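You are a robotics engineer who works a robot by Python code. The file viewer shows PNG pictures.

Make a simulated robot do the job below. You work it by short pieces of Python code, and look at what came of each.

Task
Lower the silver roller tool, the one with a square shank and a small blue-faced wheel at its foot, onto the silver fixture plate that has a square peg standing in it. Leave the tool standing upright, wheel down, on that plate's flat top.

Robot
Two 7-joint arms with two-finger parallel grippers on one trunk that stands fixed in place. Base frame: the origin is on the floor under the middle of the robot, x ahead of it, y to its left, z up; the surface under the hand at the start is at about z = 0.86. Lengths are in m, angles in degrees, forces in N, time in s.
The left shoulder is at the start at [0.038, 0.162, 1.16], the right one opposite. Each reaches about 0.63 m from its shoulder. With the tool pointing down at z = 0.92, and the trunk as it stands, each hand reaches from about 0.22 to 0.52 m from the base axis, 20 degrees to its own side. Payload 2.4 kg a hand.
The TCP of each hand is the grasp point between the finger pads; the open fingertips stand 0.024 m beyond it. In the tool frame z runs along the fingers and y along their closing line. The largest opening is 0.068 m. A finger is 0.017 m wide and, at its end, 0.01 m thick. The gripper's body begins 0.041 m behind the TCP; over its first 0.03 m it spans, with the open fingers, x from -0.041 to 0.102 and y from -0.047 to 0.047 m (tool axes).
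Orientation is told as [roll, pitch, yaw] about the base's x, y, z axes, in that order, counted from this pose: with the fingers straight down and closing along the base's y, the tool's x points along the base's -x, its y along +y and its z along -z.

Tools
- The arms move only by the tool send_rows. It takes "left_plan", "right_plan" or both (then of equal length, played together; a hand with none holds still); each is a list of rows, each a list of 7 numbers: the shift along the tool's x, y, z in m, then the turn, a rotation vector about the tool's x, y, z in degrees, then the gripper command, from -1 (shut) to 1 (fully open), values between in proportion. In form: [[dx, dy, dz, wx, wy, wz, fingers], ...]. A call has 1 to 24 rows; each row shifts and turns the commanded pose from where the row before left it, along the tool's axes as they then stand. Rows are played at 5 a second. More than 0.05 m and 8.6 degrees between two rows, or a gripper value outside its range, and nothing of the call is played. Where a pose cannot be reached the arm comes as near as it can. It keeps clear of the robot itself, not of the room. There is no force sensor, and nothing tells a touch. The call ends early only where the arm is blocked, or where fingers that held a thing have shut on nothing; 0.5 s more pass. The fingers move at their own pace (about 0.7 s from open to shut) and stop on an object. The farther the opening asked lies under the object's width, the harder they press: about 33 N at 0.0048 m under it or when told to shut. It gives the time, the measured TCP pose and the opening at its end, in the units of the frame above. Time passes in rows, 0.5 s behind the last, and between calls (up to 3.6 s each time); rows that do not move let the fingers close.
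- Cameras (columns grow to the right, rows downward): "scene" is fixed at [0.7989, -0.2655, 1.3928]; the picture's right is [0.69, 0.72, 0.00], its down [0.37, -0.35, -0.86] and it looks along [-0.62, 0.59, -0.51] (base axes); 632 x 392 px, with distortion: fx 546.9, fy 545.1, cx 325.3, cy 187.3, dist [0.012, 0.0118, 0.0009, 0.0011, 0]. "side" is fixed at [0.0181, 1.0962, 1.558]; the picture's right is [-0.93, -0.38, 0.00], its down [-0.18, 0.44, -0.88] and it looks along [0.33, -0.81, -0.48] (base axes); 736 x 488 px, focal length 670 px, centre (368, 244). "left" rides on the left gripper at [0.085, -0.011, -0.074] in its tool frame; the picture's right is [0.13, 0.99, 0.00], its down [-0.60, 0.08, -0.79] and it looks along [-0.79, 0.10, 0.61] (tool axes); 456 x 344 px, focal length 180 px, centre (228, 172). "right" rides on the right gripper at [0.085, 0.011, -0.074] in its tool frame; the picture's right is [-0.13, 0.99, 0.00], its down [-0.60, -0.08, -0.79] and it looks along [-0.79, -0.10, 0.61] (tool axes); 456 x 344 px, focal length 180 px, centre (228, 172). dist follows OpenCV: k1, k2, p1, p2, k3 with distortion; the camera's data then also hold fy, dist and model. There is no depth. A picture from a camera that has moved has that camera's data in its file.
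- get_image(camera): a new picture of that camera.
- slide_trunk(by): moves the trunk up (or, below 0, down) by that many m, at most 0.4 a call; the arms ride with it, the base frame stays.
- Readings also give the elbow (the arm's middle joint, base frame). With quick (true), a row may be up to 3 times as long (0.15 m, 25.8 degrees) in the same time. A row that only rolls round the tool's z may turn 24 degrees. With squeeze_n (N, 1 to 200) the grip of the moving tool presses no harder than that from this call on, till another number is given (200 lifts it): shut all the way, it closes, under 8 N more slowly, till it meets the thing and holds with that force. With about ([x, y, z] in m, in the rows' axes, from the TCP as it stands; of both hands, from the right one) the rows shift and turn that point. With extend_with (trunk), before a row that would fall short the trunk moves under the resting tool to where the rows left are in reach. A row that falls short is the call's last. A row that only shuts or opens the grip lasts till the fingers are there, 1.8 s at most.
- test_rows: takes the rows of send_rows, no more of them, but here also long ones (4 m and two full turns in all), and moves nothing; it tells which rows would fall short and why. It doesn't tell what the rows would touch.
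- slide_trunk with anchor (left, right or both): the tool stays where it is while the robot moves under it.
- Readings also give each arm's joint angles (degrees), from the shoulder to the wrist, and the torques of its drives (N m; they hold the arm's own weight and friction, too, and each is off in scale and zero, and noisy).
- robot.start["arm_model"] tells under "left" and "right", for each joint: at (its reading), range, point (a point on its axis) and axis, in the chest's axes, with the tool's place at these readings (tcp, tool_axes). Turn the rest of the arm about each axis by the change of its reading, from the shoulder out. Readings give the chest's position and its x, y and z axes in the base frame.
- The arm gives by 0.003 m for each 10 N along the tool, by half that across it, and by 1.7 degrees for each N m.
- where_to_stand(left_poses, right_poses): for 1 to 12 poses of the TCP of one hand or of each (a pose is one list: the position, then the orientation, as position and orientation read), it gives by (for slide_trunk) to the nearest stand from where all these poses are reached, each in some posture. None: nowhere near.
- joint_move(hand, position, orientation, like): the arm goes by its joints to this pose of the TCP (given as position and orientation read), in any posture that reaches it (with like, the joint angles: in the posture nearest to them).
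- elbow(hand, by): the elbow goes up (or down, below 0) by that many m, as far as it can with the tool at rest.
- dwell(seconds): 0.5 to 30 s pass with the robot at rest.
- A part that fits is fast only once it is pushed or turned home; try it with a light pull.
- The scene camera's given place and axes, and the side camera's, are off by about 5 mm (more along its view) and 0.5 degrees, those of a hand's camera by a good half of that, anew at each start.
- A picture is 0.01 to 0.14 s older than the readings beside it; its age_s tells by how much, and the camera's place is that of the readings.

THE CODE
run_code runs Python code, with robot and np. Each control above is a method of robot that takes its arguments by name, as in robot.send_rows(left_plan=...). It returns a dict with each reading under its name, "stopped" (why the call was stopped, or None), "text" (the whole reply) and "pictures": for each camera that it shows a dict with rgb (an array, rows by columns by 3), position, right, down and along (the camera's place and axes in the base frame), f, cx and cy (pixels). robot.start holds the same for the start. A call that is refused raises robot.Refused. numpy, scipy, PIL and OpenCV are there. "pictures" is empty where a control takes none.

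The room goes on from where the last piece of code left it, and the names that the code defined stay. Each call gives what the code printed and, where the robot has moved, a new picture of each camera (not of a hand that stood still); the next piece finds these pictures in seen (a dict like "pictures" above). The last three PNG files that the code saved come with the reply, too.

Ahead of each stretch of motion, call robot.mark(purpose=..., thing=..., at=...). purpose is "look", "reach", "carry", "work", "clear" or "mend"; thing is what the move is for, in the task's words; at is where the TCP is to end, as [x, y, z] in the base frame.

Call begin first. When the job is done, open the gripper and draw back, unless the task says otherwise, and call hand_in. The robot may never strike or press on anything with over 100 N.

Request:
begin()

```text
The code runs in /workdir/runs/start0.
t: 0.0
left_position: [0.235, 0.2748, 1.0964]
left_orientation: [0.0, 0.0, 0.0]
left_opening: 0.0679
left_joint angles: [16.2, 100.6, 10.9, 129.5, 112.8, -100.5, 41.6]
left_joint torques: [2.87, 6.82, 4.22, -0.75, -0.02, -0.03, -0.04]
left_elbow: [0.0524, 0.3967, 1.2124]
right_position: [0.3778, 0.0155, 1.1994]
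right_orientation: [-0.1, 0.0, 0.1]
right_opening: 0.0682
right_joint angles: [119.0, 2.5, -75.9, 56.9, -76.1, 115.2, -119.5]
right_joint torques: [12.77, 1.82, 2.0, 0.09, 0.05, 0.02, -0.05]
right_elbow: [0.2503, -0.145, 1.2654]
trunk travel left (down, up): [-0.374, 0.475]
chest position: [0.0244, 0.0026, 1.1624]
chest axes: [[0.9969, 0.0002, -0.0787], [-0.0004, 1.0, -0.0021], [0.0787, 0.0021, 0.9969]]
at 0 s; pictures: scene, right, left, side
```

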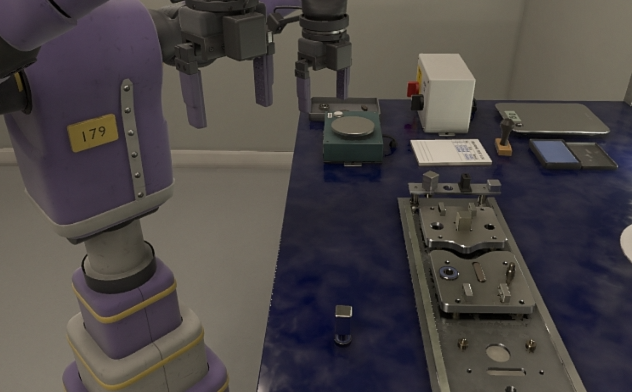

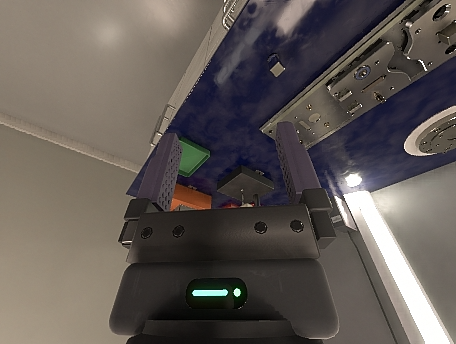

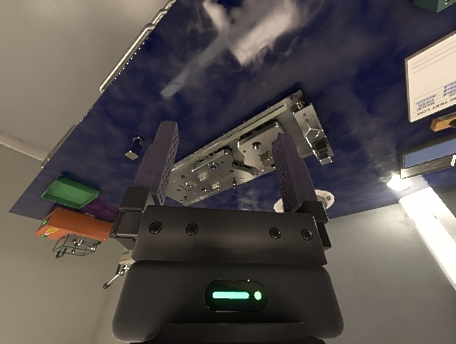

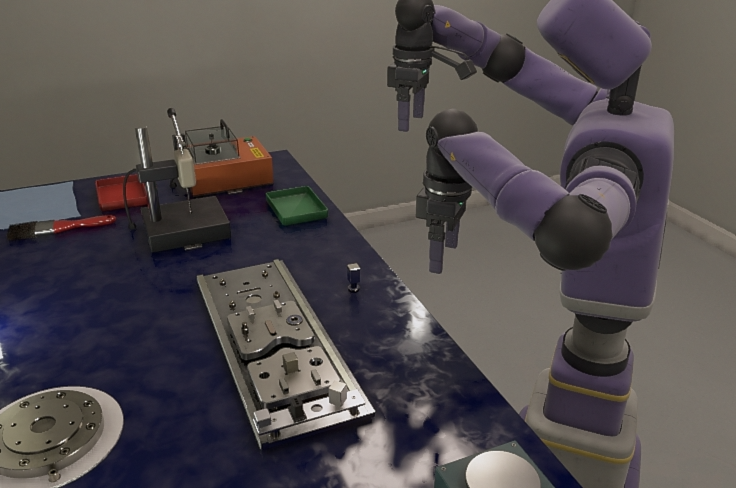

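```python
from PIL import Image
import cv2
P=robot.start['pictures']
print(robot.start.keys())
for k,v in P.items():
    print(k,{a:(b if a!='rgb' else b.shape) for a,b in v.items()})
def crop(p,box,s,name):
    im=Image.fromarray(p['rgb']).crop(box)
    im=im.resize((im.width*s,im.height*s),Image.LANCZOS); im.save(name)
crop(P['scene'],(380,150,580,392),5,'a.png')
crop(P['side'],(180,240,400,460),5,'b.png')
crop(P['scene'],(310,285,380,365),12,'c.png')
print(robot.start['arm_model'])
```

```text
dict_keys(['stopped', 'text', 't', 'left_position', 'left_orientation', 'left_opening', 'left_joint angles', 'left_joint torques', 'left_elbow', 'right_position', 'right_orientation', 'right_opening', 'right_joint angles', 'right_joint torques', 'right_elbow', 'trunk travel left (down, up)', 'chest position', 'chest axes', 'pictures', 'arm_model'])
scene {'position': array([ 0.7989, -0.2655,  1.3928]), 'right': array([0.6898, 0.724 , 0.    ]), 'down': array([ 0.3681, -0.3507, -0.8611]), 'along': array([-0.6235,  0.594 , -0.5084]), 'f': 546.9, 'cx': 325.3, 'cy': 187.3, 'fy': 545.1, 'dist': array([0.012 , 0.0118, 0.0009, 0.0011, 0.    ]), 'model': 'radial', 'age_s': 0.09, 'rgb': (392, 632, 3)}
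right {'position': array([0.2928, 0.026 , 1.2727]), 'right': array([1.290e-01, 9.916e-01, 1.000e-04]), 'down': array([ 0.6046, -0.0787,  0.7926]), 'along': array([ 0.786 , -0.1023, -0.6098]), 'f': 180.1, 'cx': 228.0, 'cy': 172.0, 'age_s': 0.086, 'rgb': (344, 456, 3)}
left {'position': array([0.1509, 0.2641, 1.1697]), 'right': array([-1.311e-01,  9.914e-01,  1.000e-04]), 'down': array([0.6054, 0.0801, 0.7919]), 'along': array([ 0.7851,  0.1039, -0.6107]), 'f': 180.1, 'cx': 228.0, 'cy': 172.0, 'age_s': 0.087, 'rgb': (344, 456, 3)}
side {'position': array([0.0181, 1.0962, 1.558 ]), 'right': array([-0.9266, -0.3761,  0.    ]), 'down': array([-0.1806,  0.4449, -0.8772]), 'along': array([ 0.3299, -0.8128, -0.4801]), 'f': 670.4, 'cx': 368.0, 'cy': 244.0, 'age_s': 0.073, 'rgb': (488, 736, 3)}
{'left': {'at': [16.18, 100.58, 10.94, 129.47, 112.8, -100.5, 41.58], 'range': [[-66.0, 170.0], [-23.0, 147.0], [-147.0, 147.0], [2.0, 144.0], [-164.0, 164.0], [-115.0, 115.0], [-172.0, 172.0]], 'point': [[0.0152, 0.0987, 0.0003], [0.0151, 0.1598, 0.0004], [0.0114, 0.2303, 0.0132], [0.026, 0.3939, 0.055], [0.0906, 0.3671, 0.0831], [0.1986, 0.2692, 0.119], [0.203, 0.2694, 0.0642]], 'axis': [[0.0002, -1.0, -0.0021], [0.9592, -0.0004, 0.2827], [0.0521, -0.9826, -0.1782], [0.4549, 0.1822, -0.8717], [-0.7194, 0.6521, -0.2391], [-0.6601, -0.749, -0.0565], [-0.0812, -0.0036, 0.9967]], 'slides': [False, False, False, False, False, False, False], 'tcp': [0.2121, 0.2698, -0.0465], 'tool_axes': [[-0.9967, -0.0014, -0.0812], [-0.0017, 1.0, 0.0035], [0.0812, 0.0036, -0.9967]]}, 'right': {'at': [118.97, 2.51, -75.88, 56.87, -76.15, 115.24, -119.46], 'range': [[-66.0, 170.0], [-23.0, 147.0], [-147.0, 147.0], [2.0, 144.0], [-164.0, 164.0], [-115.0, 115.0], [-172.0, 172.0]], 'point': [[0.0152, -0.1035, -0.0002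], [0.0152, -0.1647, -0.0003], [0.0778, -0.1679, 0.0347], [0.2216, -0.15, 0.1225], [0.2708, -0.1093, 0.1626], [0.332, 0.0088, 0.2322], [0.3365, 0.009, 0.1774]], 'axis': [[0.0002, -1.0, -0.0021], [0.4879, 0.0019, -0.8729], [0.8721, -0.0447, 0.4874], [-0.4825, -0.2455, 0.8408], [0.4079, 0.7865, 0.4637], [-0.8681, 0.4915, -0.0699], [0.082, 0.003, -0.9966]], 'slides': [False, False, False, False, False, False, False], 'tcp': [0.3456, 0.0093, 0.0667], 'tool_axes': [[-0.9966, -0.0005, -0.082], [-0.0007, 1.0, 0.003], [0.082, 0.003, -0.9966]]}}
at 0 s; pictures: a.png, b.png, c.png
```

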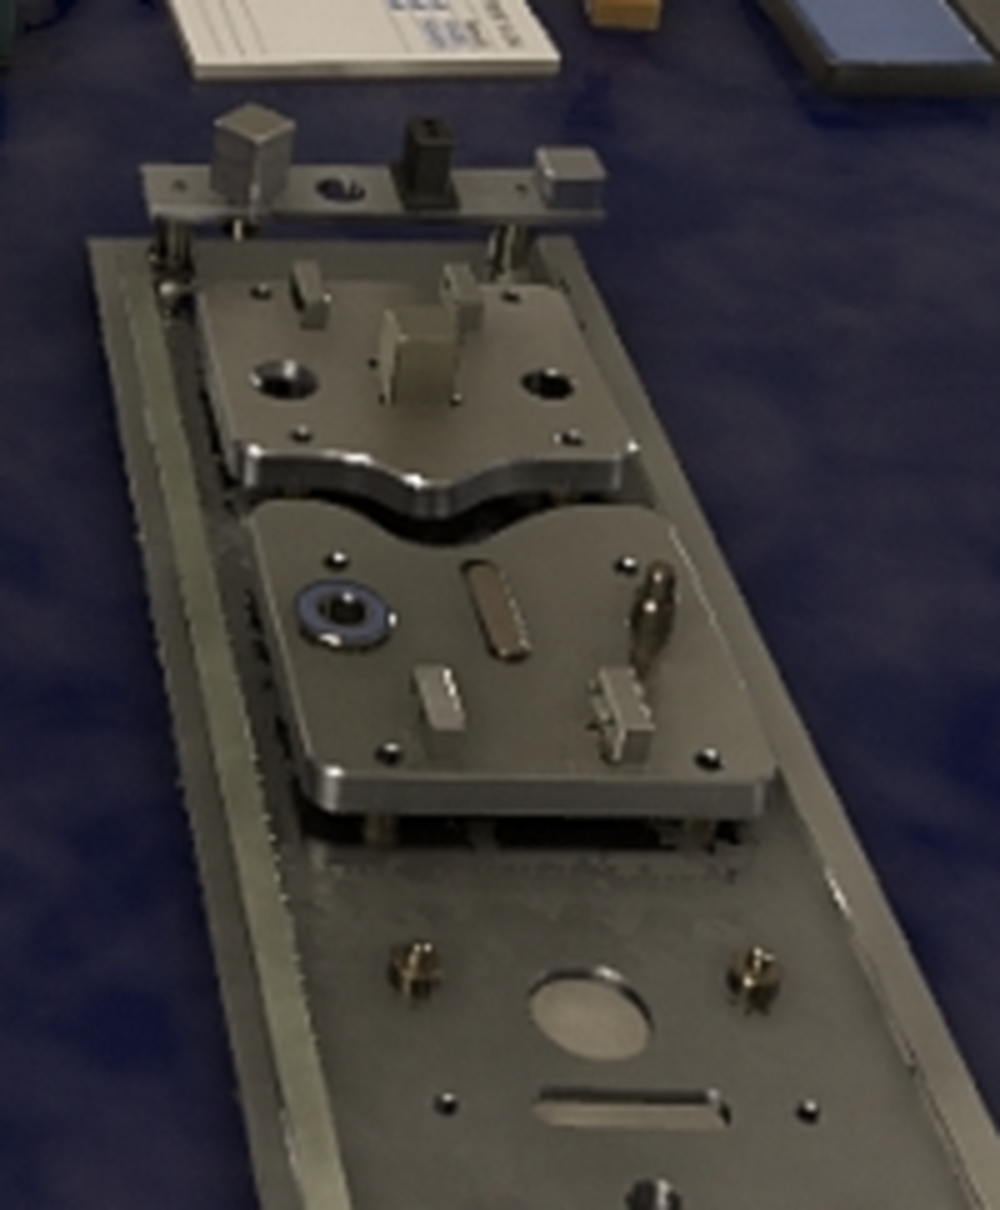

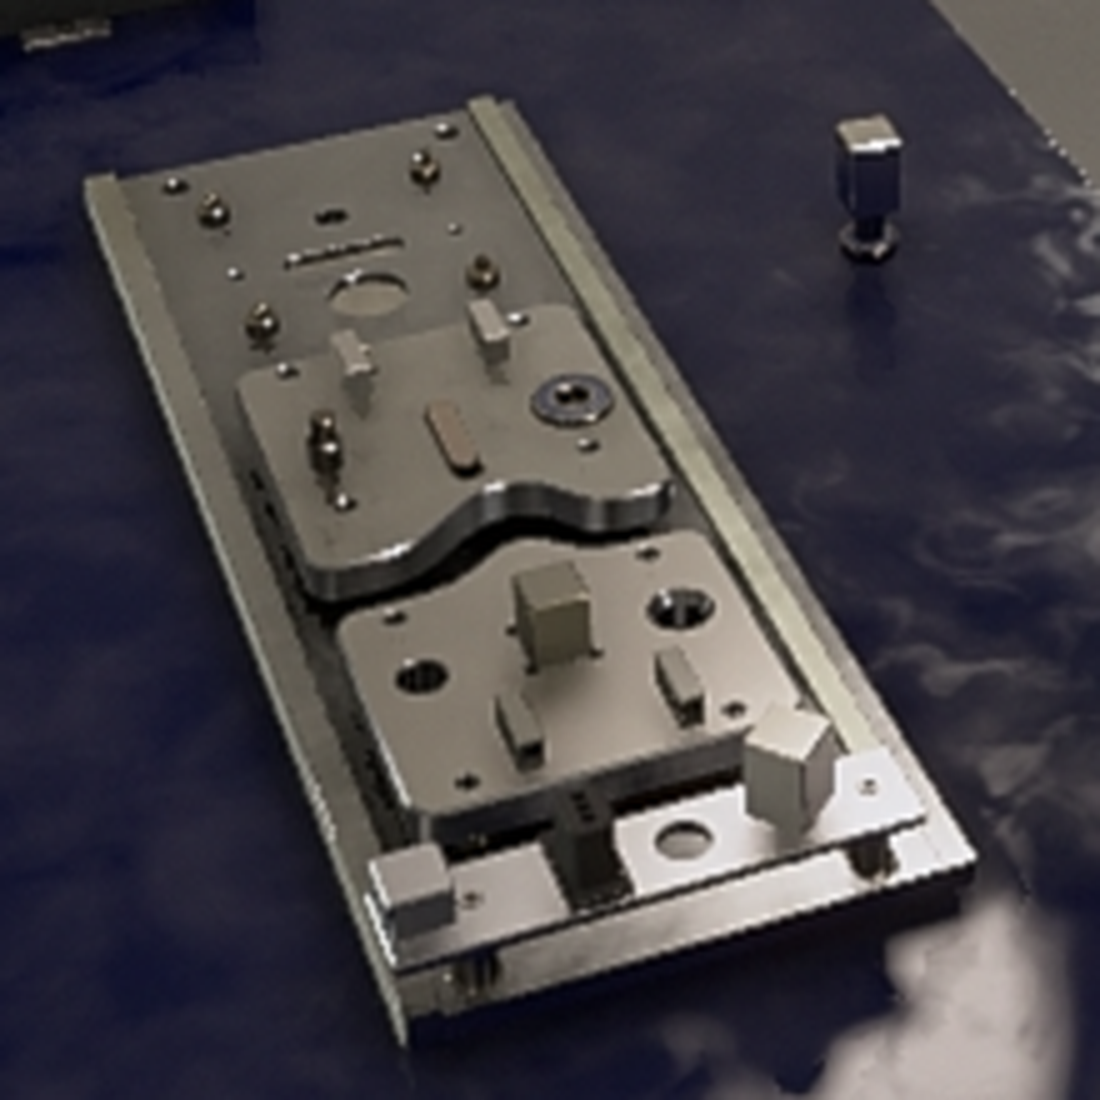

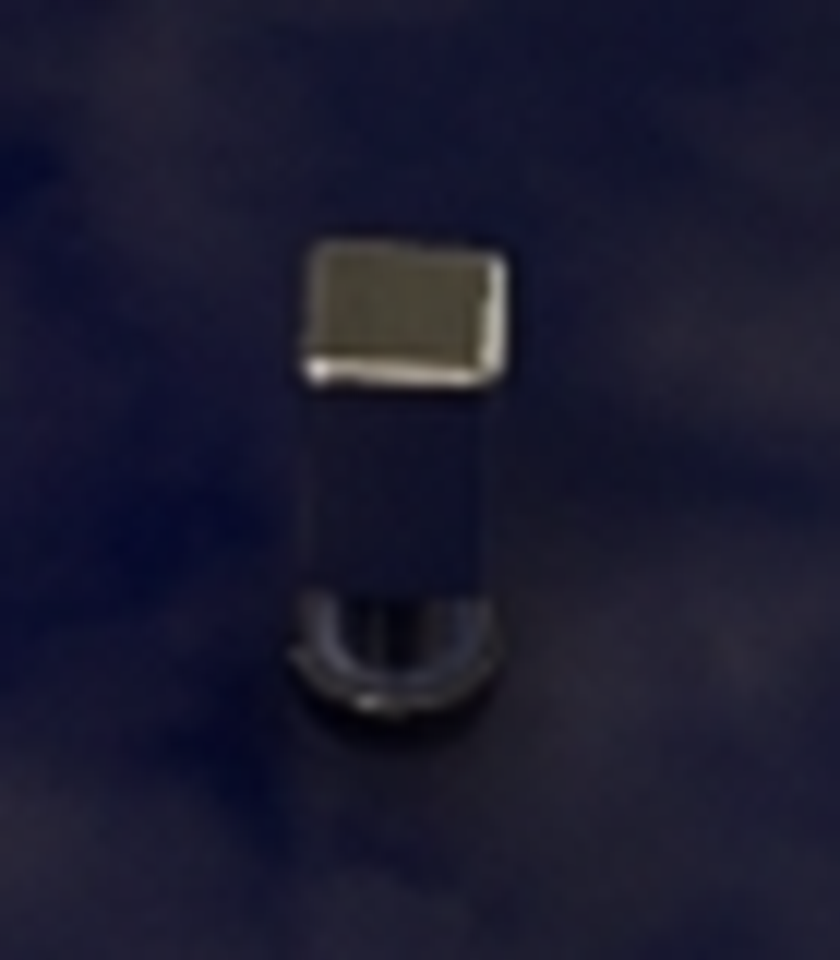

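```python
def ray(p,u,v):
    fy=p.get('fy',p['f'])
    if 'dist' in p:
        K=np.array([[p['f'],0,p['cx']],[0,fy,p['cy']],[0,0,1.]])
        x,y=cv2.undistortPoints(np.array([[[u,v]]],float),K,np.array(p['dist']))[0,0]
    else:
        x,y=(u-p['cx'])/p['f'],(v-p['cy'])/fy
    d=np.array(p['along'])+x*np.array(p['right'])+y*np.array(p['down'])
    return np.array(p['position']),d/np.linalg.norm(d)
def proj(p,X):
    X=np.atleast_2d(X)-np.array(p['position'])
    c=np.stack([X@p['right'],X@p['down'],X@p['along']],1)
    K=np.array([[p['f'],0,p['cx']],[0,p.get('fy',p['f']),p['cy']],[0,0,1.]])
    return cv2.projectPoints(c,np.zeros(3),np.zeros(3),K,np.array(p.get('dist',np.zeros(5))))[0][:,0]
def tri(obs):
    A=np.zeros((3,3));b=np.zeros(3);R=[]
    for p,u,v in obs:
        o,d=ray(p,u,v);M=np.eye(3)-np.outer(d,d);A+=M;b+=M@o;R.append((o,M))
    X=np.linalg.solve(A,b)
    return X,[np.linalg.norm(M@(X-o)) for o,M in R]
def onz(p,u,v,z):
    o,d=ray(p,u,v);return o+d*(z-o[2])/d[2]
S=P['scene'];D=P['side']
def sa(x,y):return (S,380+x/5-.5,150+y/5-.5)
def sb(x,y):return (D,180+x/5-.5,240+y/5-.5)
def sc(x,y):return (S,310+x/12-.5,285+y/12-.5)
np.set_printoptions(precision=4,suppress=True)
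F={'tooltop':[sc(405,310),sb(869,132)],
'toolwheel':[sc(397,640),sb(868,238)],
'holeA':[sa(284,379),sb(681,608)],
'holeB':[sa(548,383),sb(421,676)],
'pegtop':[sa(420,322),sb(550,583)],
'bearing':[sa(345,607),sb(572,396)],
's1':[sa(302,435),sb(649,553)],
's2':[sa(571,438),sb(394,617)],
's3':[sa(262,292),sb(735,709)],
's4':[sa(511,297),sb(467,781)],
'rackhole':[sa(341,188),sb(683,839)],
'bighole':[sa(591,1012),sb(368,292)],
'p1':[sa(337,559),sb(587,444)],
'p2':[sa(627,565),sb(342,502)],
'p3':[sa(390,752),sb(518,318)],
'p4':[sa(708,758),sb(287,371)],
}
for k,o in F.items(): print(k,*tri(o))
crop(P['right'],(250,30,456,160),5,'a.png')
crop(P['left'],(110,80,350,220),5,'b.png')
crop(D,(335,250,375,305),16,'c.png')
```

```text
tooltop [0.4503 0.0997 0.9174] [np.float64(0.0019732922362012168), np.float64(0.001973292236201247)]
toolwheel [0.4508 0.0998 0.8703] [np.float64(0.0024382787420642498), np.float64(0.0024382787420642784)]
holeA [0.4023 0.3593 0.898 ] [np.float64(0.0024845889132128285), np.float64(0.002484588913212933)]
holeB [0.4608 0.4185 0.8979] [np.float64(0.0023720676933573583), np.float64(0.002372067693357275)]
pegtop [0.4308 0.3882 0.9203] [np.float64(0.00296434525559213), np.float64(0.002964345255592041)]
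bearing [0.4845 0.2752 0.9015] [np.float64(0.002188784438495669), np.float64(0.0021887844384954813)]
s1 [0.4242 0.3384 0.8979] [np.float64(0.00216762658832184), np.float64(0.0021676265883218354)]
s2 [0.4823 0.3973 0.8982] [np.float64(0.0025839111724814973), np.float64(0.0025839111724815997)]
s3 [0.3664 0.3959 0.8979] [np.float64(0.0026125887209356453), np.float64(0.0026125887209356856)]
s4 [0.4249 0.4541 0.8977] [np.float64(0.0025833976676720963), np.float64(0.0025833976676719918)]
rackhole [0.3517 0.46   0.9061] [np.float64(0.002904205230550681), np.float64(0.002904205230550746)]
bighole [0.6017 0.2158 0.8782] [np.float64(0.0019434075550908315), np.float64(0.0019434075550906905)]
p1 [0.4687 0.2945 0.8989] [np.float64(0.0024302073846431895), np.float64(0.0024302073846431725)]
p2 [0.5274 0.3531 0.8988] [np.float64(0.0025387429393871844), np.float64(0.0025387429393873917)]
p3 [0.5261 0.237  0.899 ] [np.float64(0.0021384483275698374), np.float64(0.0021384483275698686)]
p4 [0.5842 0.2959 0.8987] [np.float64(0.0020490853676658105), np.float64(0.002049085367665872)]
at 0 s; pictures: a.png, b.png, c.png
```

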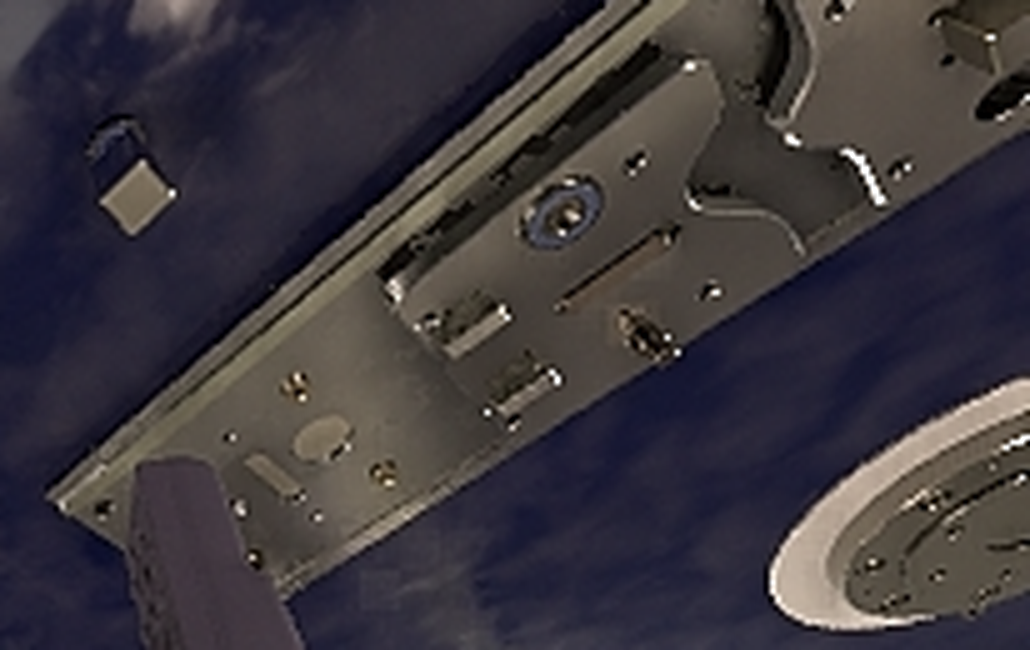

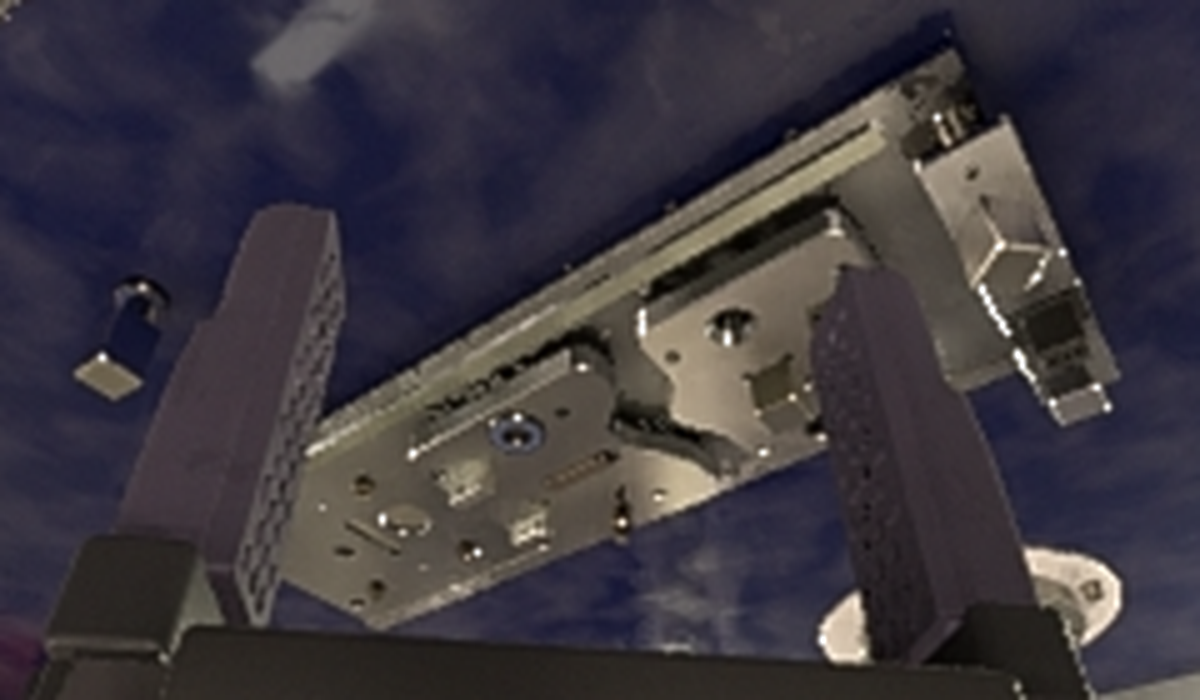

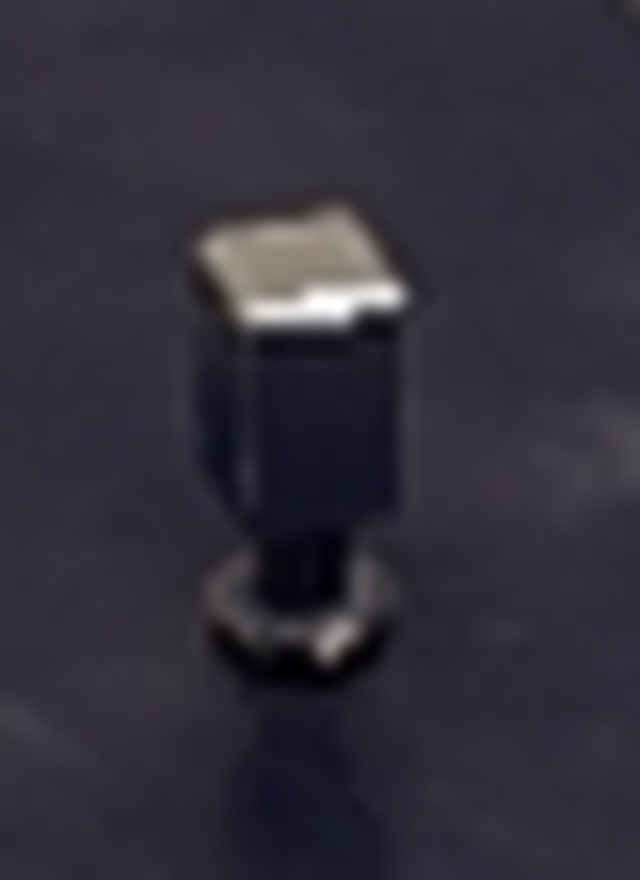

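```python
from scipy.optimize import least_squares
from scipy.spatial.transform import Rotation as Rot
Rr=P['right'];L=P['left']
def sr(x,y):return (Rr,250+x/5-.5,30+y/5-.5)
def sl(x,y):return (L,110+x/5-.5,80+y/5-.5)
F['tooltop']=[sc(405,310),(D,335+300/16-.5,250+268/16-.5),sr(137,197),sl(109,376)]
F['bearing']+= [sr(563,213),sl(516,432)]
F['p1']+=[sr(637,160),sl(562,412)]
F['p2']+=[sr(710,291),sl(660,495)]
F['bighole']+=[sr(323,438),sl(405,521)]
F['s1']+=[sr(838,10),sl(672,356)]
F['s2']+=[sr(901,168),sl(763,451)]
F['holeA']+=[sl(731,326)]
def adj(p,x):
    q=dict(p);R=Rot.from_rotvec(x[3:]).as_matrix()
    q['position']=p['position']+x[:3]
    for k in('right','down','along'):q[k]=R@p[k]
    return q
cams=[S,D,Rr,L];names=list(F)
sig=np.array([[.004]*3+[np.radians(.4)]*3]*2+[[.002]*3+[np.radians(.25)]*3]*2)
def idx(p):return [i for i,c in enumerate(cams) if c is p][0]
def res(x):
    C=x[:24].reshape(4,6);X=x[24:].reshape(-1,3)
    cs=[adj(c,y) for c,y in zip(cams,C)]
    r=[(C/sig).ravel()]
    for n,Y in zip(names,X):
        for p,u,v in F[n]: r.append((proj(cs[idx(p)],Y)[0]-[u,v])/.4)
    return np.concatenate(r)
x0=np.concatenate([np.zeros(24)]+[tri(F[n])[0] for n in names])
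sol=least_squares(res,x0,x_scale=.001)
print(sol.cost,sol.x[:24].reshape(4,6))
X=dict(zip(names,sol.x[24:].reshape(-1,3)))
for n in names:print(n,X[n])
cs=[adj(c,y) for c,y in zip(cams,sol.x[:24].reshape(4,6))]
c0=(X['s1']+X['s2']+X['s3']+X['s4'])/4
def rect(p,c,z,half=.08,n=800):
    g=np.linspace(half,-half,n)
    xx,yy=np.meshgrid(g,g,indexing='ij')
    W=np.stack([c[0]+xx,c[1]+yy,np.full_like(xx,z)],-1).reshape(-1,3)
    uv=proj(p,W).reshape(n,n,2).astype(np.float32)
    return cv2.remap(p['rgb'],uv[...,0],uv[...,1],cv2.INTER_CUBIC)
print(c0)
Image.fromarray(np.hstack([rect(cs[0],c0,c0[2],.09,720),rect(cs[1],c0,c0[2],.09,720)])).save('a.png')
t=X['tooltop']
Image.fromarray(np.hstack([rect(c,t,t[2],.025,400) for c in cs])).save('b.png')
```

```text
12.846442456978894 [[ 0.0021 -0.0023 -0.0044 -0.0008 -0.0055 -0.0053]
 [ 0.0025 -0.0003 -0.0009  0.0033  0.001  -0.001 ]
 [-0.0012  0.0004  0.0008 -0.002  -0.0015  0.0036]
 [ 0.      0.0003  0.0005 -0.0005 -0.0006  0.0028]]
tooltop [0.4543 0.0991 0.9096]
toolwheel [0.4548 0.0987 0.8627]
holeA [0.4079 0.3581 0.8906]
holeB [0.4668 0.417  0.8904]
pegtop [0.4366 0.3868 0.9128]
bearing [0.4897 0.2733 0.8936]
s1 [0.4302 0.337  0.8906]
s2 [0.4884 0.3959 0.8911]
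s3 [0.3719 0.3948 0.8902]
s4 [0.431  0.4527 0.8901]
rackhole [0.3576 0.4589 0.8983]
bighole [0.6069 0.2142 0.8707]
p1 [0.4736 0.2934 0.8912]
p2 [0.533  0.3518 0.8913]
p3 [0.5313 0.2355 0.8917]
p4 [0.5899 0.2942 0.8915]
[0.4304 0.3951 0.8905]
at 0 s; pictures: a.png, b.png
```

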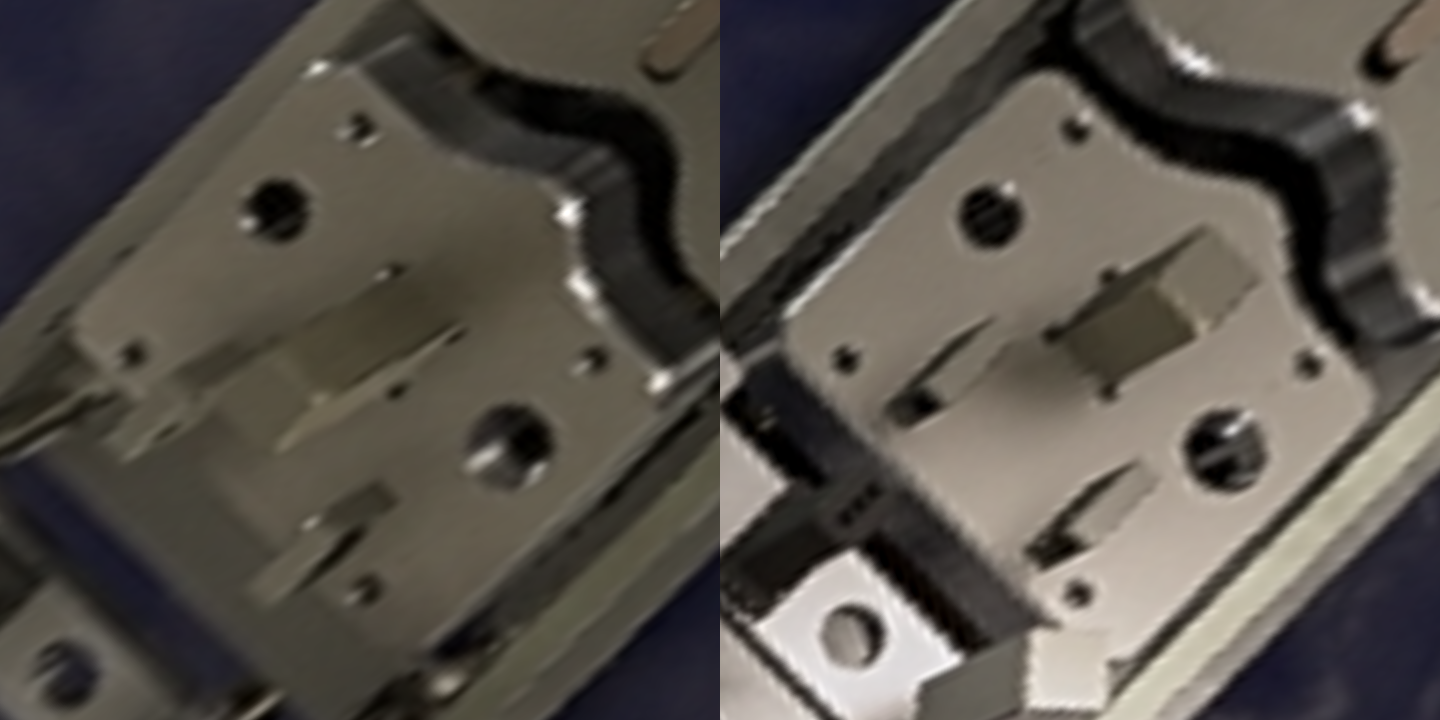

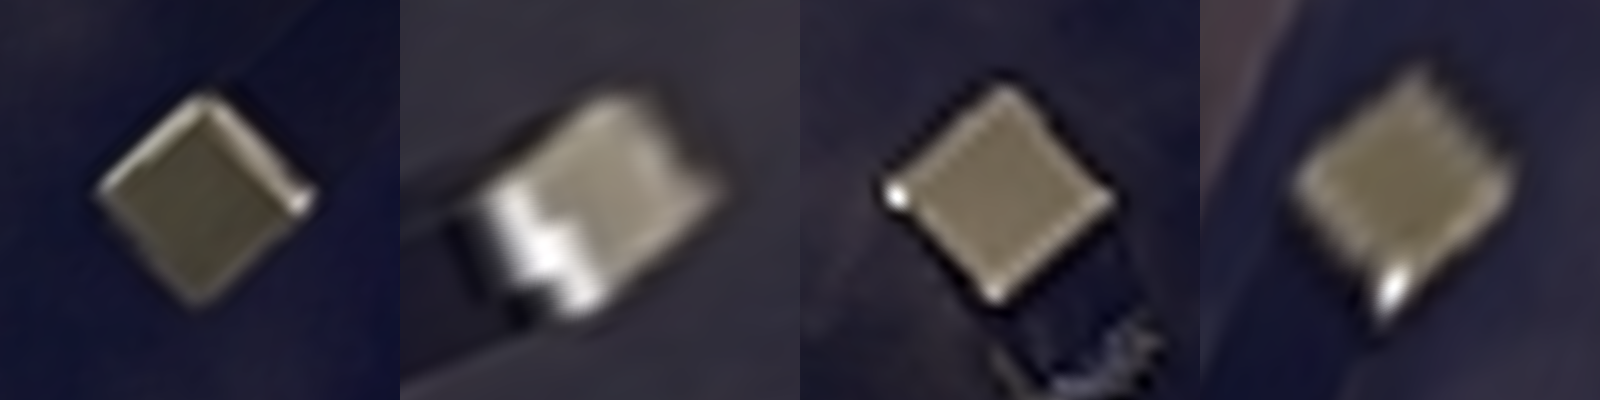

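```python
R0=np.diag([-1.,1,-1])
def Rof(o): return Rot.from_euler('xyz',o,degrees=True).as_matrix()@R0
def rows_from(p0,o0,way):
    p=np.array(p0,float);R=Rof(o0);out=[]
    for q,o,g in way:
        Rn=Rof(o);d=R.T@(np.array(q)-p);w=Rot.from_matrix(R.T@Rn).as_rotvec(degrees=True)
        out.append([*map(float,d),*map(float,w),float(g)]);p=np.array(q,float);R=Rn
    return out
st=robot.start
for spot in ([0.413,0.411],[0.4595,0.3645]):
    way=[([0.4543,0.0991,0.96],[0,0,-47.5],1),([0.4543,0.0991,0.904],[0,0,-47.5],1),([0.4543,0.0991,0.95],[0,0,-47.5],1),([0.445,0.18,0.995],[0,0,-47.5],1),([*spot,0.995],[0,0,-45],1),([*spot,0.937],[0,0,-45],1),([*spot,1.03],[0,0,-45],1)]
    print(robot.test_rows(left_plan=rows_from(st['left_position'],st['left_orientation'],way))['text'])
# heights of neighbours
S2,D2=cs[0],cs[1]
def T(a,b): return tri([(S2,)+sa(*a)[1:],(D2,)+sb(*b)[1:]])
print('big',T((255,122),(790,730)),'black',T((428,125),(582,807)),'small',T((570,163),(410,872)),'blk',T((309,280),(680,673)))
```

```text
left hand would fall short: row 1, 2, 3, 4, 6 (row 1: joint 1, 2 at its end (1 is at the shoulder); short by 0.066 m and 10.0 degrees; another posture of the arm reaches the last pose; with extend_with the robot looks for a place from which the rows are in reach)
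left hand would fall short: row 1, 2, 3, 4, 5, 6, 7 (row 1: joint 1, 2 at its end (1 is at the shoulder); short by 0.066 m and 10.0 degrees; no clear posture reaches the last pose from here; it does with the tool turned by [11.0, -11.0, 0.0] degrees about the base axes; with extend_with the robot looks for a place from which the rows are in reach)
big (array([0.3352, 0.4341, 0.9255]), [np.float64(0.0002083365253124995), np.float64(0.00020833652531261336)]) black (array([0.3758, 0.4808, 0.9225]), [np.float64(0.0008950425246380502), np.float64(0.00089504252463807)]) small (array([0.4141, 0.5111, 0.9114]), [np.float64(0.0002735466130296994), np.float64(0.0002735466130296906)]) blk (array([0.388 , 0.3975, 0.9012]), [np.float64(0.00026503705423342296), np.float64(0.0002650370542334371)])
at 0 s; pictures: scene, side
```

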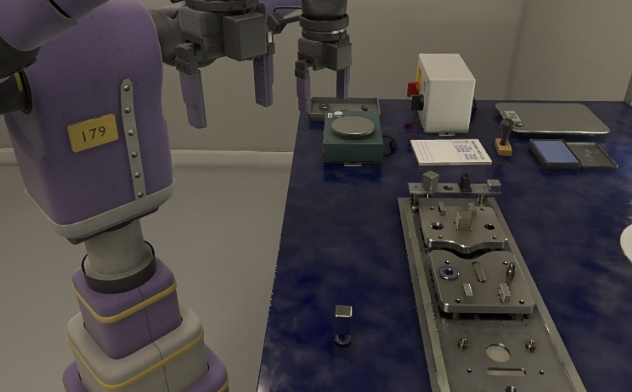

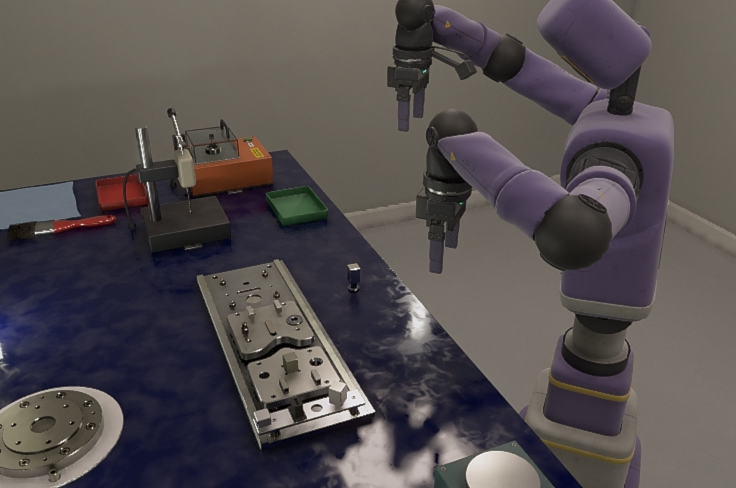

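```python
AM=st['arm_model']
def fk(q,side='left',r=st):
    m=AM[side];R=np.eye(3);t=np.zeros(3);pts=[]
    for i in range(7):
        a=np.array(m['axis'][i]);a/=np.linalg.norm(a);p=np.array(m['point'][i])
        pts.append(R@p+t)
        Ri=Rot.from_rotvec(a*np.radians(q[i]-m['at'][i])).as_matrix()
        t=t+R@(p-Ri@p);R=R@Ri
    C=np.array(r['chest axes']).T;c=np.array(r['chest position'])
    return C@(R@m['tcp']+t)+c,C@R@np.array(m['tool_axes']).T,np.array([C@p+c for p in pts])
q0=np.array(st['left_joint angles']);print(fk(q0))
lo,hi=np.array(AM['left']['range']).T
def ik(p,o,qr,w=1e-3,r=st):
    def f(q):
        a,R,_=fk(q,r=r)
        return np.concatenate([(a-p)*1000,Rot.from_matrix(R.T@Rof(o)).as_rotvec(degrees=True)*3,(q-qr)*w])
    s=least_squares(f,np.clip(qr,lo+1,hi-1),bounds=(lo,hi));return s.x,np.abs(s.fun[:6]).max()
for yaw in(-47.5,42.5):
  for j1 in (50,65,80,95):
    q,e=ik([0.4543,0.0991,0.97],[0,0,yaw],np.array([j1,20,-60,50,100,-90,0.]),w=np.array([.1,.001,.001,.001,.001,.001,.001]))
    print(yaw,q.round(1),round(e,2),fk(q)[2][3])
print(robot.where_to_stand(left_poses=[[0.4543,0.0991,0.904,0,0,-47.5],[0.4543,0.0991,0.97,0,0,-47.5],[0.413,0.411,0.995,0,0,-45],[0.413,0.411,0.935,0,0,-45]])['text'])
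print(robot.where_to_stand(left_poses=[[0.4543,0.0991,0.904,0,0,-47.5],[0.4543,0.0991,0.97,0,0,-47.5],[0.4595,0.3645,0.995,0,0,-45],[0.4595,0.3645,0.935,0,0,-45]])['text'])
for spot in ([0.413,0.411],[0.4595,0.3645]):
  for z in (.937,.995):
    print(spot,z,ik([*spot,z],[0,0,-45],np.array([70,40,-60,30,100,-90,0.])))
```

```text
(array([0.232 , 0.2723, 1.0987]), array([[-1.    , -0.0019,  0.0021],
       [-0.0018,  1.    ,  0.002 ],
       [-0.0021,  0.002 , -1.    ]]), array([[0.0395, 0.1013, 1.1613],
       [0.0394, 0.1624, 1.1613],
       [0.0367, 0.2329, 1.1742],
       [0.0545, 0.3966, 1.2144],
       [0.1211, 0.3698, 1.2374],
       [0.2316, 0.272 , 1.2648],
       [0.2317, 0.2721, 1.2098]]))
-47.5 [  64.7    6.2  -29.5   62.6   31.6 -115.   -22.4] 0.04 [0.2587 0.1756 1.0629]
-47.5 [  65.     6.9  -30.8   62.6   33.1 -114.6  -21.7] 0.0 [0.2591 0.1778 1.0642]
-47.5 [ 80.   19.4 -68.3  62.6  70.1 -98.3  -8.3] 0.0 [0.2684 0.2189 1.113 ]
-47.5 [ 95.   21.  -98.3  62.6  94.3 -83.2  -6.3] 0.0 [0.2721 0.2242 1.1604]
42.5 [  64.7    6.2  -29.5   62.6   31.6 -115.    67.6] 0.04 [0.2587 0.1755 1.0629]
42.5 [  65.     6.8  -30.8   62.6   33.1 -114.6   68.3] 0.0 [0.2591 0.1776 1.0641]
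42.5 [ 80.   19.4 -68.3  62.6  70.1 -98.3  81.7] 0.0 [0.2684 0.2188 1.113 ]
42.5 [ 95.   21.  -98.3  62.6  94.3 -83.2  83.8] 0.0 [0.2721 0.2241 1.1604]
by: None
by: None
[0.413, 0.411] 0.937 (array([ 78.9767,  50.6865, -72.334 ,  37.488 ,  79.6201, -85.8248,
       -59.3322]), np.float64(2.1964565877888935e-05))
[0.413, 0.411] 0.995 (array([ 86.9497,  52.8897, -71.9513,  41.5582,  77.9136, -94.7163,
       -57.5502]), np.float64(1.9193606270940912e-05))
[0.4595, 0.3645] 0.937 (array([ 85.2282,  31.6465, -80.8462,  13.0136,  83.8628, -82.3733,
       -63.9123]), np.float64(3.190430001594298))
[0.4595, 0.3645] 0.995 (array([ 93.2239,  31.8791, -81.5125,  13.0267,  82.0052, -90.3944,
       -64.0047]), np.float64(1.4844783948298366))
at 0 s; pictures: scene, side
```

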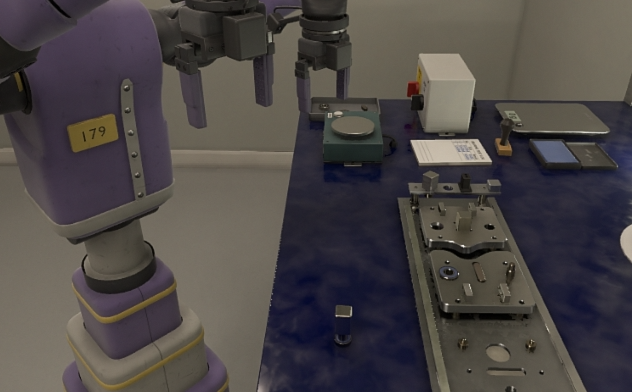

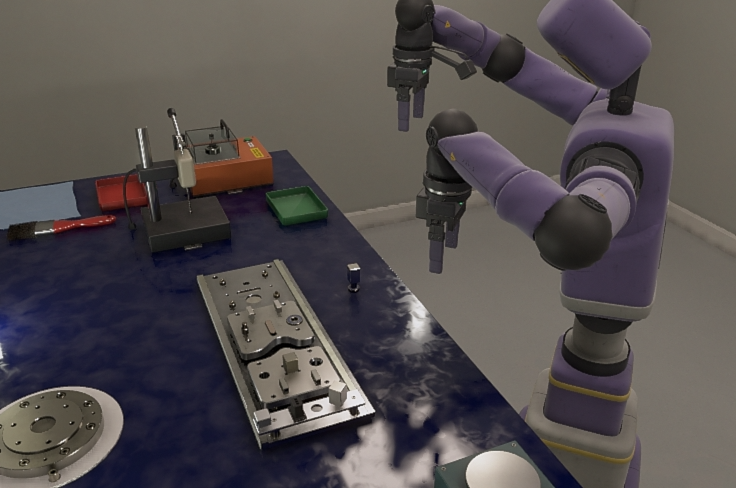

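```python
for ps in [[0.4543,0.0991,0.904,0,0,-47.5],[0.4543,0.0991,0.95,0,0,-47.5],[0.4543,0.0991,0.97,0,0,-47.5],[0.4543,0.0991,0.904,0,0,42.5],[0.4543,0.0991,0.97,0,0,42.5],[0.413,0.411,0.995,0,0,-45],[0.413,0.411,0.935,0,0,-45],[0.413,0.411,0.995,0,0,45],[0.413,0.411,0.935,0,0,45],[0.39,0.378,0.935,0,0,-45],[0.4595,0.3645,0.935,0,0,-45]]:
    print(ps,robot.where_to_stand(left_poses=[ps])['text'])
qr=np.array(st['right_joint angles']);print(fk(qr,'right'))
for q1 in ([80,19.4,-68.3,62.6,70.1,-98.3,-8.3],):
  for s in np.linspace(0,1,11):
    a,R,pts=fk(q0+(np.array(q1)-q0)*s)
    print(round(s,1),a,Rot.from_matrix(R@R0).as_euler('xyz',degrees=True).round(0),'wrist',pts[5],'elbow',pts[3])
```

```text
[0.4543, 0.0991, 0.904, 0, 0, -47.5] by: -0.1
[0.4543, 0.0991, 0.95, 0, 0, -47.5] by: -0.1
[0.4543, 0.0991, 0.97, 0, 0, -47.5] by: -0.1
[0.4543, 0.0991, 0.904, 0, 0, 42.5] by: -0.1
[0.4543, 0.0991, 0.97, 0, 0, 42.5] by: -0.1
[0.413, 0.411, 0.995, 0, 0, -45] by: None
[0.413, 0.411, 0.935, 0, 0, -45] by: None
[0.413, 0.411, 0.995, 0, 0, 45] by: None
[0.413, 0.411, 0.935, 0, 0, 45] by: None
[0.39, 0.378, 0.935, 0, 0, -45] by: -0.1
[0.4595, 0.3645, 0.935, 0, 0, -45] by: None
(array([0.374 , 0.0123, 1.2018]), array([[-1.    , -0.0024,  0.0036],
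       [-0.0024,  1.    ,  0.0013],
       [-0.0036,  0.0013, -1.    ]]), array([[ 0.0396, -0.1009,  1.1612],
       [ 0.0396, -0.1621,  1.1613],
       [ 0.1047, -0.1652,  1.1913],
       [ 0.255 , -0.1471,  1.2675],
       [ 0.3071, -0.1062,  1.3035],
       [ 0.3734,  0.0121,  1.3678],
       [ 0.3736,  0.0122,  1.3128]]))
0.0 [0.232  0.2723 1.0987] [ 0. -0.  0.] wrist [0.2316 0.272  1.2648] elbow [0.0545 0.3966 1.2144]
0.1 [0.2552 0.2827 1.0845] [-7. -2.  1.] wrist [0.2481 0.3034 1.2491] elbow [0.0606 0.4013 1.1806]
0.2 [0.2794 0.2868 1.0652] [-13.  -4.   1.] wrist [0.2683 0.3252 1.2263] elbow [0.0739 0.4002 1.1488]
0.3 [0.3046 0.2823 1.0426] [-18.  -4.  -0.] wrist [0.293  0.3346 1.1998] elbow [0.0936 0.3934 1.1209]
0.4 [0.3305 0.2685 1.0195] [-22.  -5.  -4.] wrist [0.3215 0.3303 1.1733] elbow [0.1183 0.3809 1.0985]
0.5 [0.3559 0.2461 0.9982] [-23.  -5.  -9.] wrist [0.3521 0.3124 1.1504] elbow [0.1464 0.3633 1.083 ]
0.6 [0.3796 0.2172 0.9808] [-23.  -5. -15.] wrist [0.3822 0.2824 1.1335] elbow [0.1758 0.341  1.075 ]
0.7 [0.4009 0.185  0.9685] [-20.  -5. -22.] wrist [0.4092 0.2429 1.1239] elbow [0.2045 0.3146 1.0747]
0.8 [0.4199 0.1529 0.962 ] [-15.  -5. -31.] wrist [0.4309 0.1971 1.1216] elbow [0.2306 0.285  1.0816]
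0.9 [0.4373 0.1237 0.962 ] [ -8.  -3. -39.] wrist [0.4461 0.1482 1.126 ] elbow [0.2524 0.2528 1.0948]
1.0 [0.4543 0.0994 0.9699] [  0.   0. -47.] wrist [0.4544 0.0993 1.1359] elbow [0.2684 0.219  1.113 ]
at 0 s; pictures: scene, side
```

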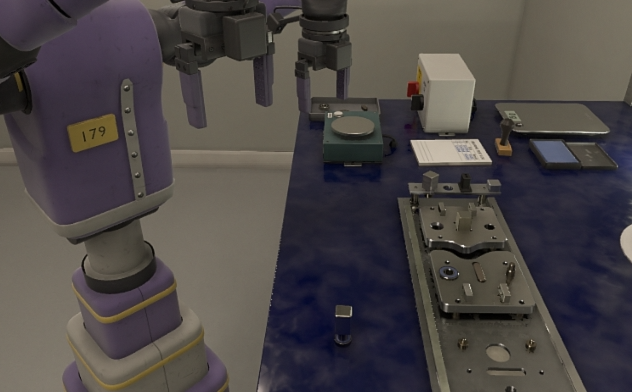

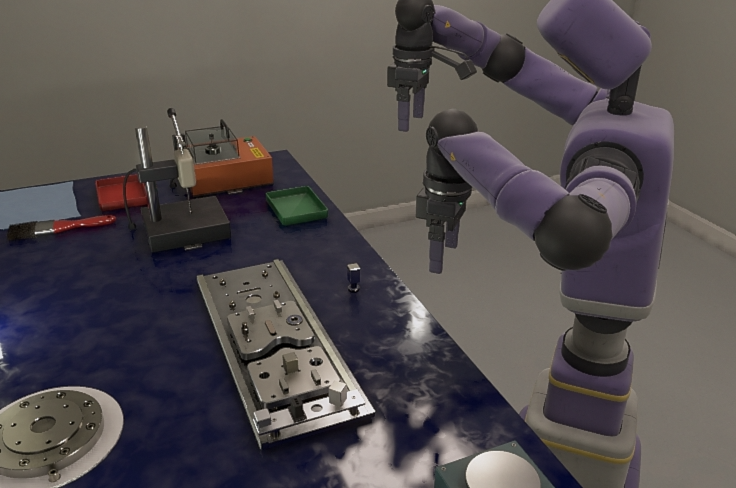

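```python
def tr(way,r=st): return robot.test_rows(left_plan=rows_from(r['left_position'],r['left_orientation'],way))['text']
for ps in [[0.4543,0.0991,0.904,0,0,-47.5],[0.4543,0.0991,0.97,0,0,-47.5],[0.4543,0.0991,0.904,0,0,42.5],[0.4543,0.0991,0.904,0,-20,42.5],[0.413,0.411,0.995,0,0,-45],[0.413,0.411,0.935,0,0,-45],[0.42,0.416,0.935,0,0,-45],[0.413,0.411,0.935,0,-20,45],[0.4595,0.3645,0.935,0,-20,45]]:
    print(ps,tr([(ps[:3],ps[3:],1)]),robot.where_to_stand(left_poses=[ps])['text'])
print(Rof([0,-20,45])[:,2])
print(tr([([0.27,0.26,1.0],[0,0,-10],1),([0.35,0.19,0.97],[0,0,-30],1),([0.4543,0.0991,0.96],[0,0,-47.5],1),([0.4543,0.0991,0.904],[0,0,-47.5],1)]))
```

```text
[0.4543, 0.0991, 0.904, 0, 0, -47.5] left hand would fall short: row 1 (row 1: joint 1, 2 at its end (1 is at the shoulder); short by 0.089 m and 13.0 degrees; another posture of the arm reaches the last pose; with extend_with the robot looks for a place from which the rows are in reach) by: -0.1
[0.4543, 0.0991, 0.97, 0, 0, -47.5] left hand would fall short: row 1 (row 1: joint 1, 2 at its end (1 is at the shoulder); short by 0.063 m and 10.0 degrees; another posture of the arm reaches the last pose; with extend_with the robot looks for a place from which the rows are in reach) by: -0.1
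[0.4543, 0.0991, 0.904, 0, 0, 42.5] left hand would fall short: row 1 (row 1: joint 1, 2 at its end (1 is at the shoulder); short by 0.089 m and 11.0 degrees; another posture of the arm reaches the last pose; with extend_with the robot looks for a place from which the rows are in reach) by: -0.1
[0.4543, 0.0991, 0.904, 0, -20, 42.5] left hand would fall short: row 1 (row 1: joint 1, 2 at its end (1 is at the shoulder); short by 0.087 m and 12.0 degrees; another posture of the arm reaches the last pose; with extend_with the robot looks for a place from which the rows are in reach) by: 0.0
[0.413, 0.411, 0.995, 0, 0, -45] every row is in reach by: None
[0.413, 0.411, 0.935, 0, 0, -45] left hand would fall short: row 1 (row 1: joint 1, 5 at its end (1 is at the shoulder); short by 0.01 m and 1.0 degrees; another posture of the arm reaches the last pose; with extend_with the robot looks for a place from which the rows are in reach) by: None
[0.42, 0.416, 0.935, 0, 0, -45] left hand would fall short: row 1 (row 1: joint 1 at its end (1 is at the shoulder); short by 0.019 m and 3.0 degrees; another posture of the arm reaches the last pose; with extend_with the robot looks for a place from which the rows are in reach) by: None
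[0.413, 0.411, 0.935, 0, -20, 45] every row is in reach by: -0.1
[0.4595, 0.3645, 0.935, 0, -20, 45] every row is in reach by: -0.1
[ 0.2418  0.2418 -0.9397]
left hand would fall short: row 3, 4 (row 3: joint 1, 2 at its end (1 is at the shoulder); short by 0.069 m and 9.0 degrees; another posture of the arm reaches the last pose; with extend_with the robot looks for a place from which the rows are in reach)
at 0 s; pictures: scene, side
```

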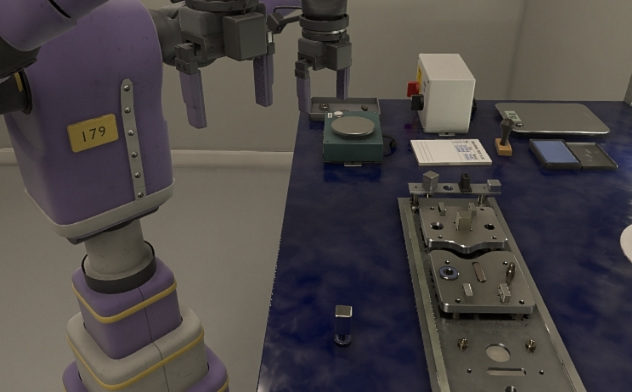

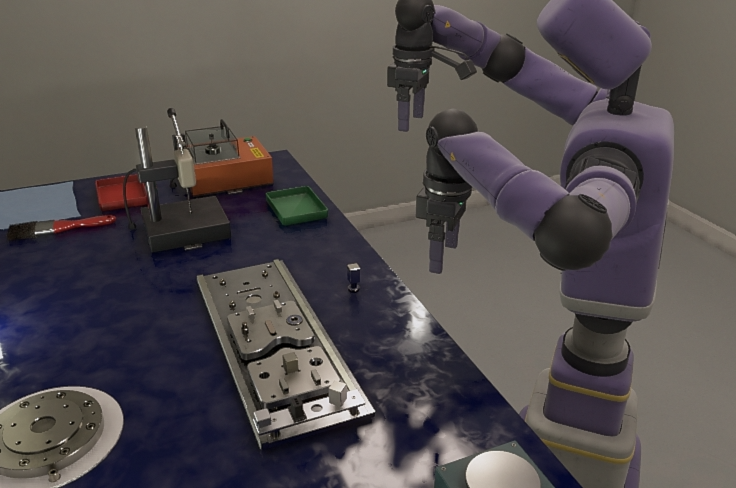

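```python
robot.mark(purpose="reach",thing="silver roller tool",at=[0.4543,0.0991,0.904])
r=robot.joint_move(hand="left",position=[0.4543,0.0991,0.975],orientation=[0,0,-47.5],like=[82,20,-72,62.6,73,-97,-8])
print(r['text'])
```

```text
t: 3.2
left_position: [0.4536, 0.0986, 0.9742]
left_orientation: [0.0, 0.0, -47.5]
left_opening: 0.0679
left_joint angles: [80.7, 20.8, -68.5, 66.0, 71.2, -99.3, -6.3]
left_joint torques: [8.66, 0.08, 4.44, 0.69, -0.02, -0.04, -0.08]
left_elbow: [0.2655, 0.2229, 1.1132]
right_position: [0.3781, 0.0152, 1.1993]
right_orientation: [-0.1, 0.1, 0.1]
right_opening: 0.0682
right_joint angles: [119.2, 2.4, -76.2, 57.2, -75.7, 115.1, -119.0]
right_joint torques: [12.75, 1.99, 2.04, -0.2, 0.05, 0.0, -0.04]
right_elbow: [0.2525, -0.1483, 1.2677]
trunk travel left (down, up): [-0.374, 0.475]
chest position: [0.0251, 0.0, 1.1611]
chest axes: [[0.9968, -0.0001, -0.08], [0.0, 1.0, -0.0008], [0.08, 0.0008, 0.9968]]
at 3 s; pictures: scene, left, side
```

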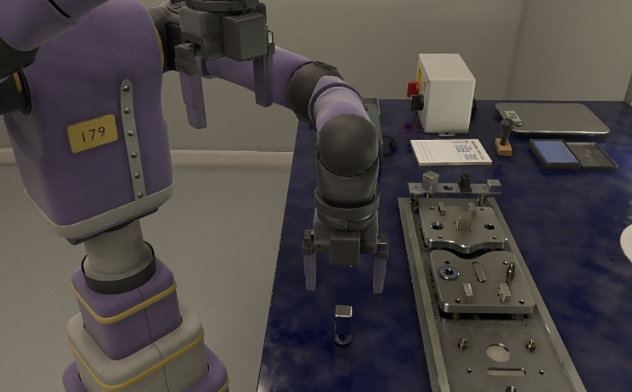

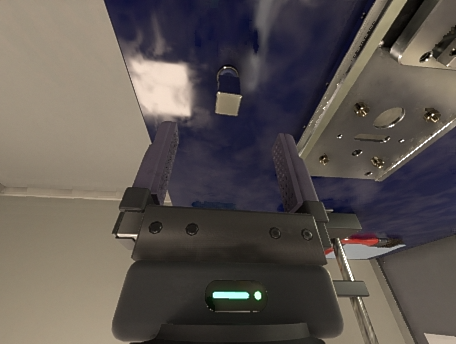

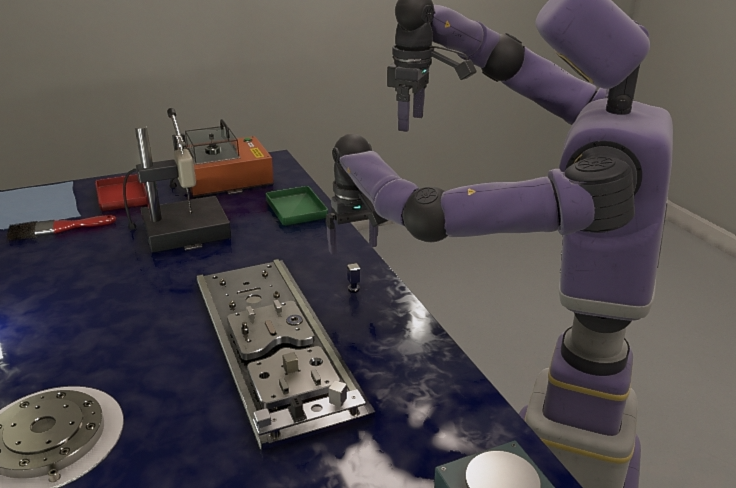

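```python
L1=seen['left'];S1=seen['scene'];D1=seen['side'];r1=r
print({k:v for k,v in L1.items() if k!='rgb'})
crop(L1,(195,55,265,125),12,'a.png')
Image.fromarray(rect(L1,t,t[2],.025,500)).save('b.png')
Sa=adj(S1,sol.x[:6]);Da=adj(D1,sol.x[6:12])
from PIL import ImageDraw
def over(p,box,s,pts):
    im=Image.fromarray(p['rgb']).crop(box);im=im.resize((im.width*s,im.height*s),Image.LANCZOS)
    im=Image.fromarray((255*(np.array(im)/255)**.65).astype(np.uint8))
    d=ImageDraw.Draw(im)
    for u,v in (proj(p,np.array(pts)) if len(pts) else []):
        x=(u+.5-box[0])*s;y=(v+.5-box[1])*s;d.ellipse([x-1.5,y-1.5,x+1.5,y+1.5],fill=(255,0,0))
    return im
pc=np.array(r['left_position']);Rc=Rof(r['left_orientation'])
tips=[pc+Rc@[a,b,.024] for a in(-.0085,.0085) for b in(-.044,-.034,.034,.044)]
circ=lambda c,z,rad,n=24:[[c[0]+rad*np.cos(a),c[1]+rad*np.sin(a),z] for a in np.linspace(0,2*np.pi,n,endpoint=False)]
pts=tips+[t]+circ(t,.8627,.011)
Image.fromarray(np.hstack([over(Sa,(295,255,395,355),8,pts),over(Da,(305,205,405,305),8,pts)])).save('c.png')
```

```text
{'position': array([0.3879, 0.154 , 1.0487]), 'right': array([ 0.6447,  0.7644, -0.0011]), 'down': array([ 0.4665, -0.3924,  0.7928]), 'along': array([ 0.6056, -0.5117, -0.6095]), 'f': 180.1, 'cx': 228.0, 'cy': 172.0, 'age_s': 0.079}
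at 3 s; pictures: a.png, b.png, c.png
```

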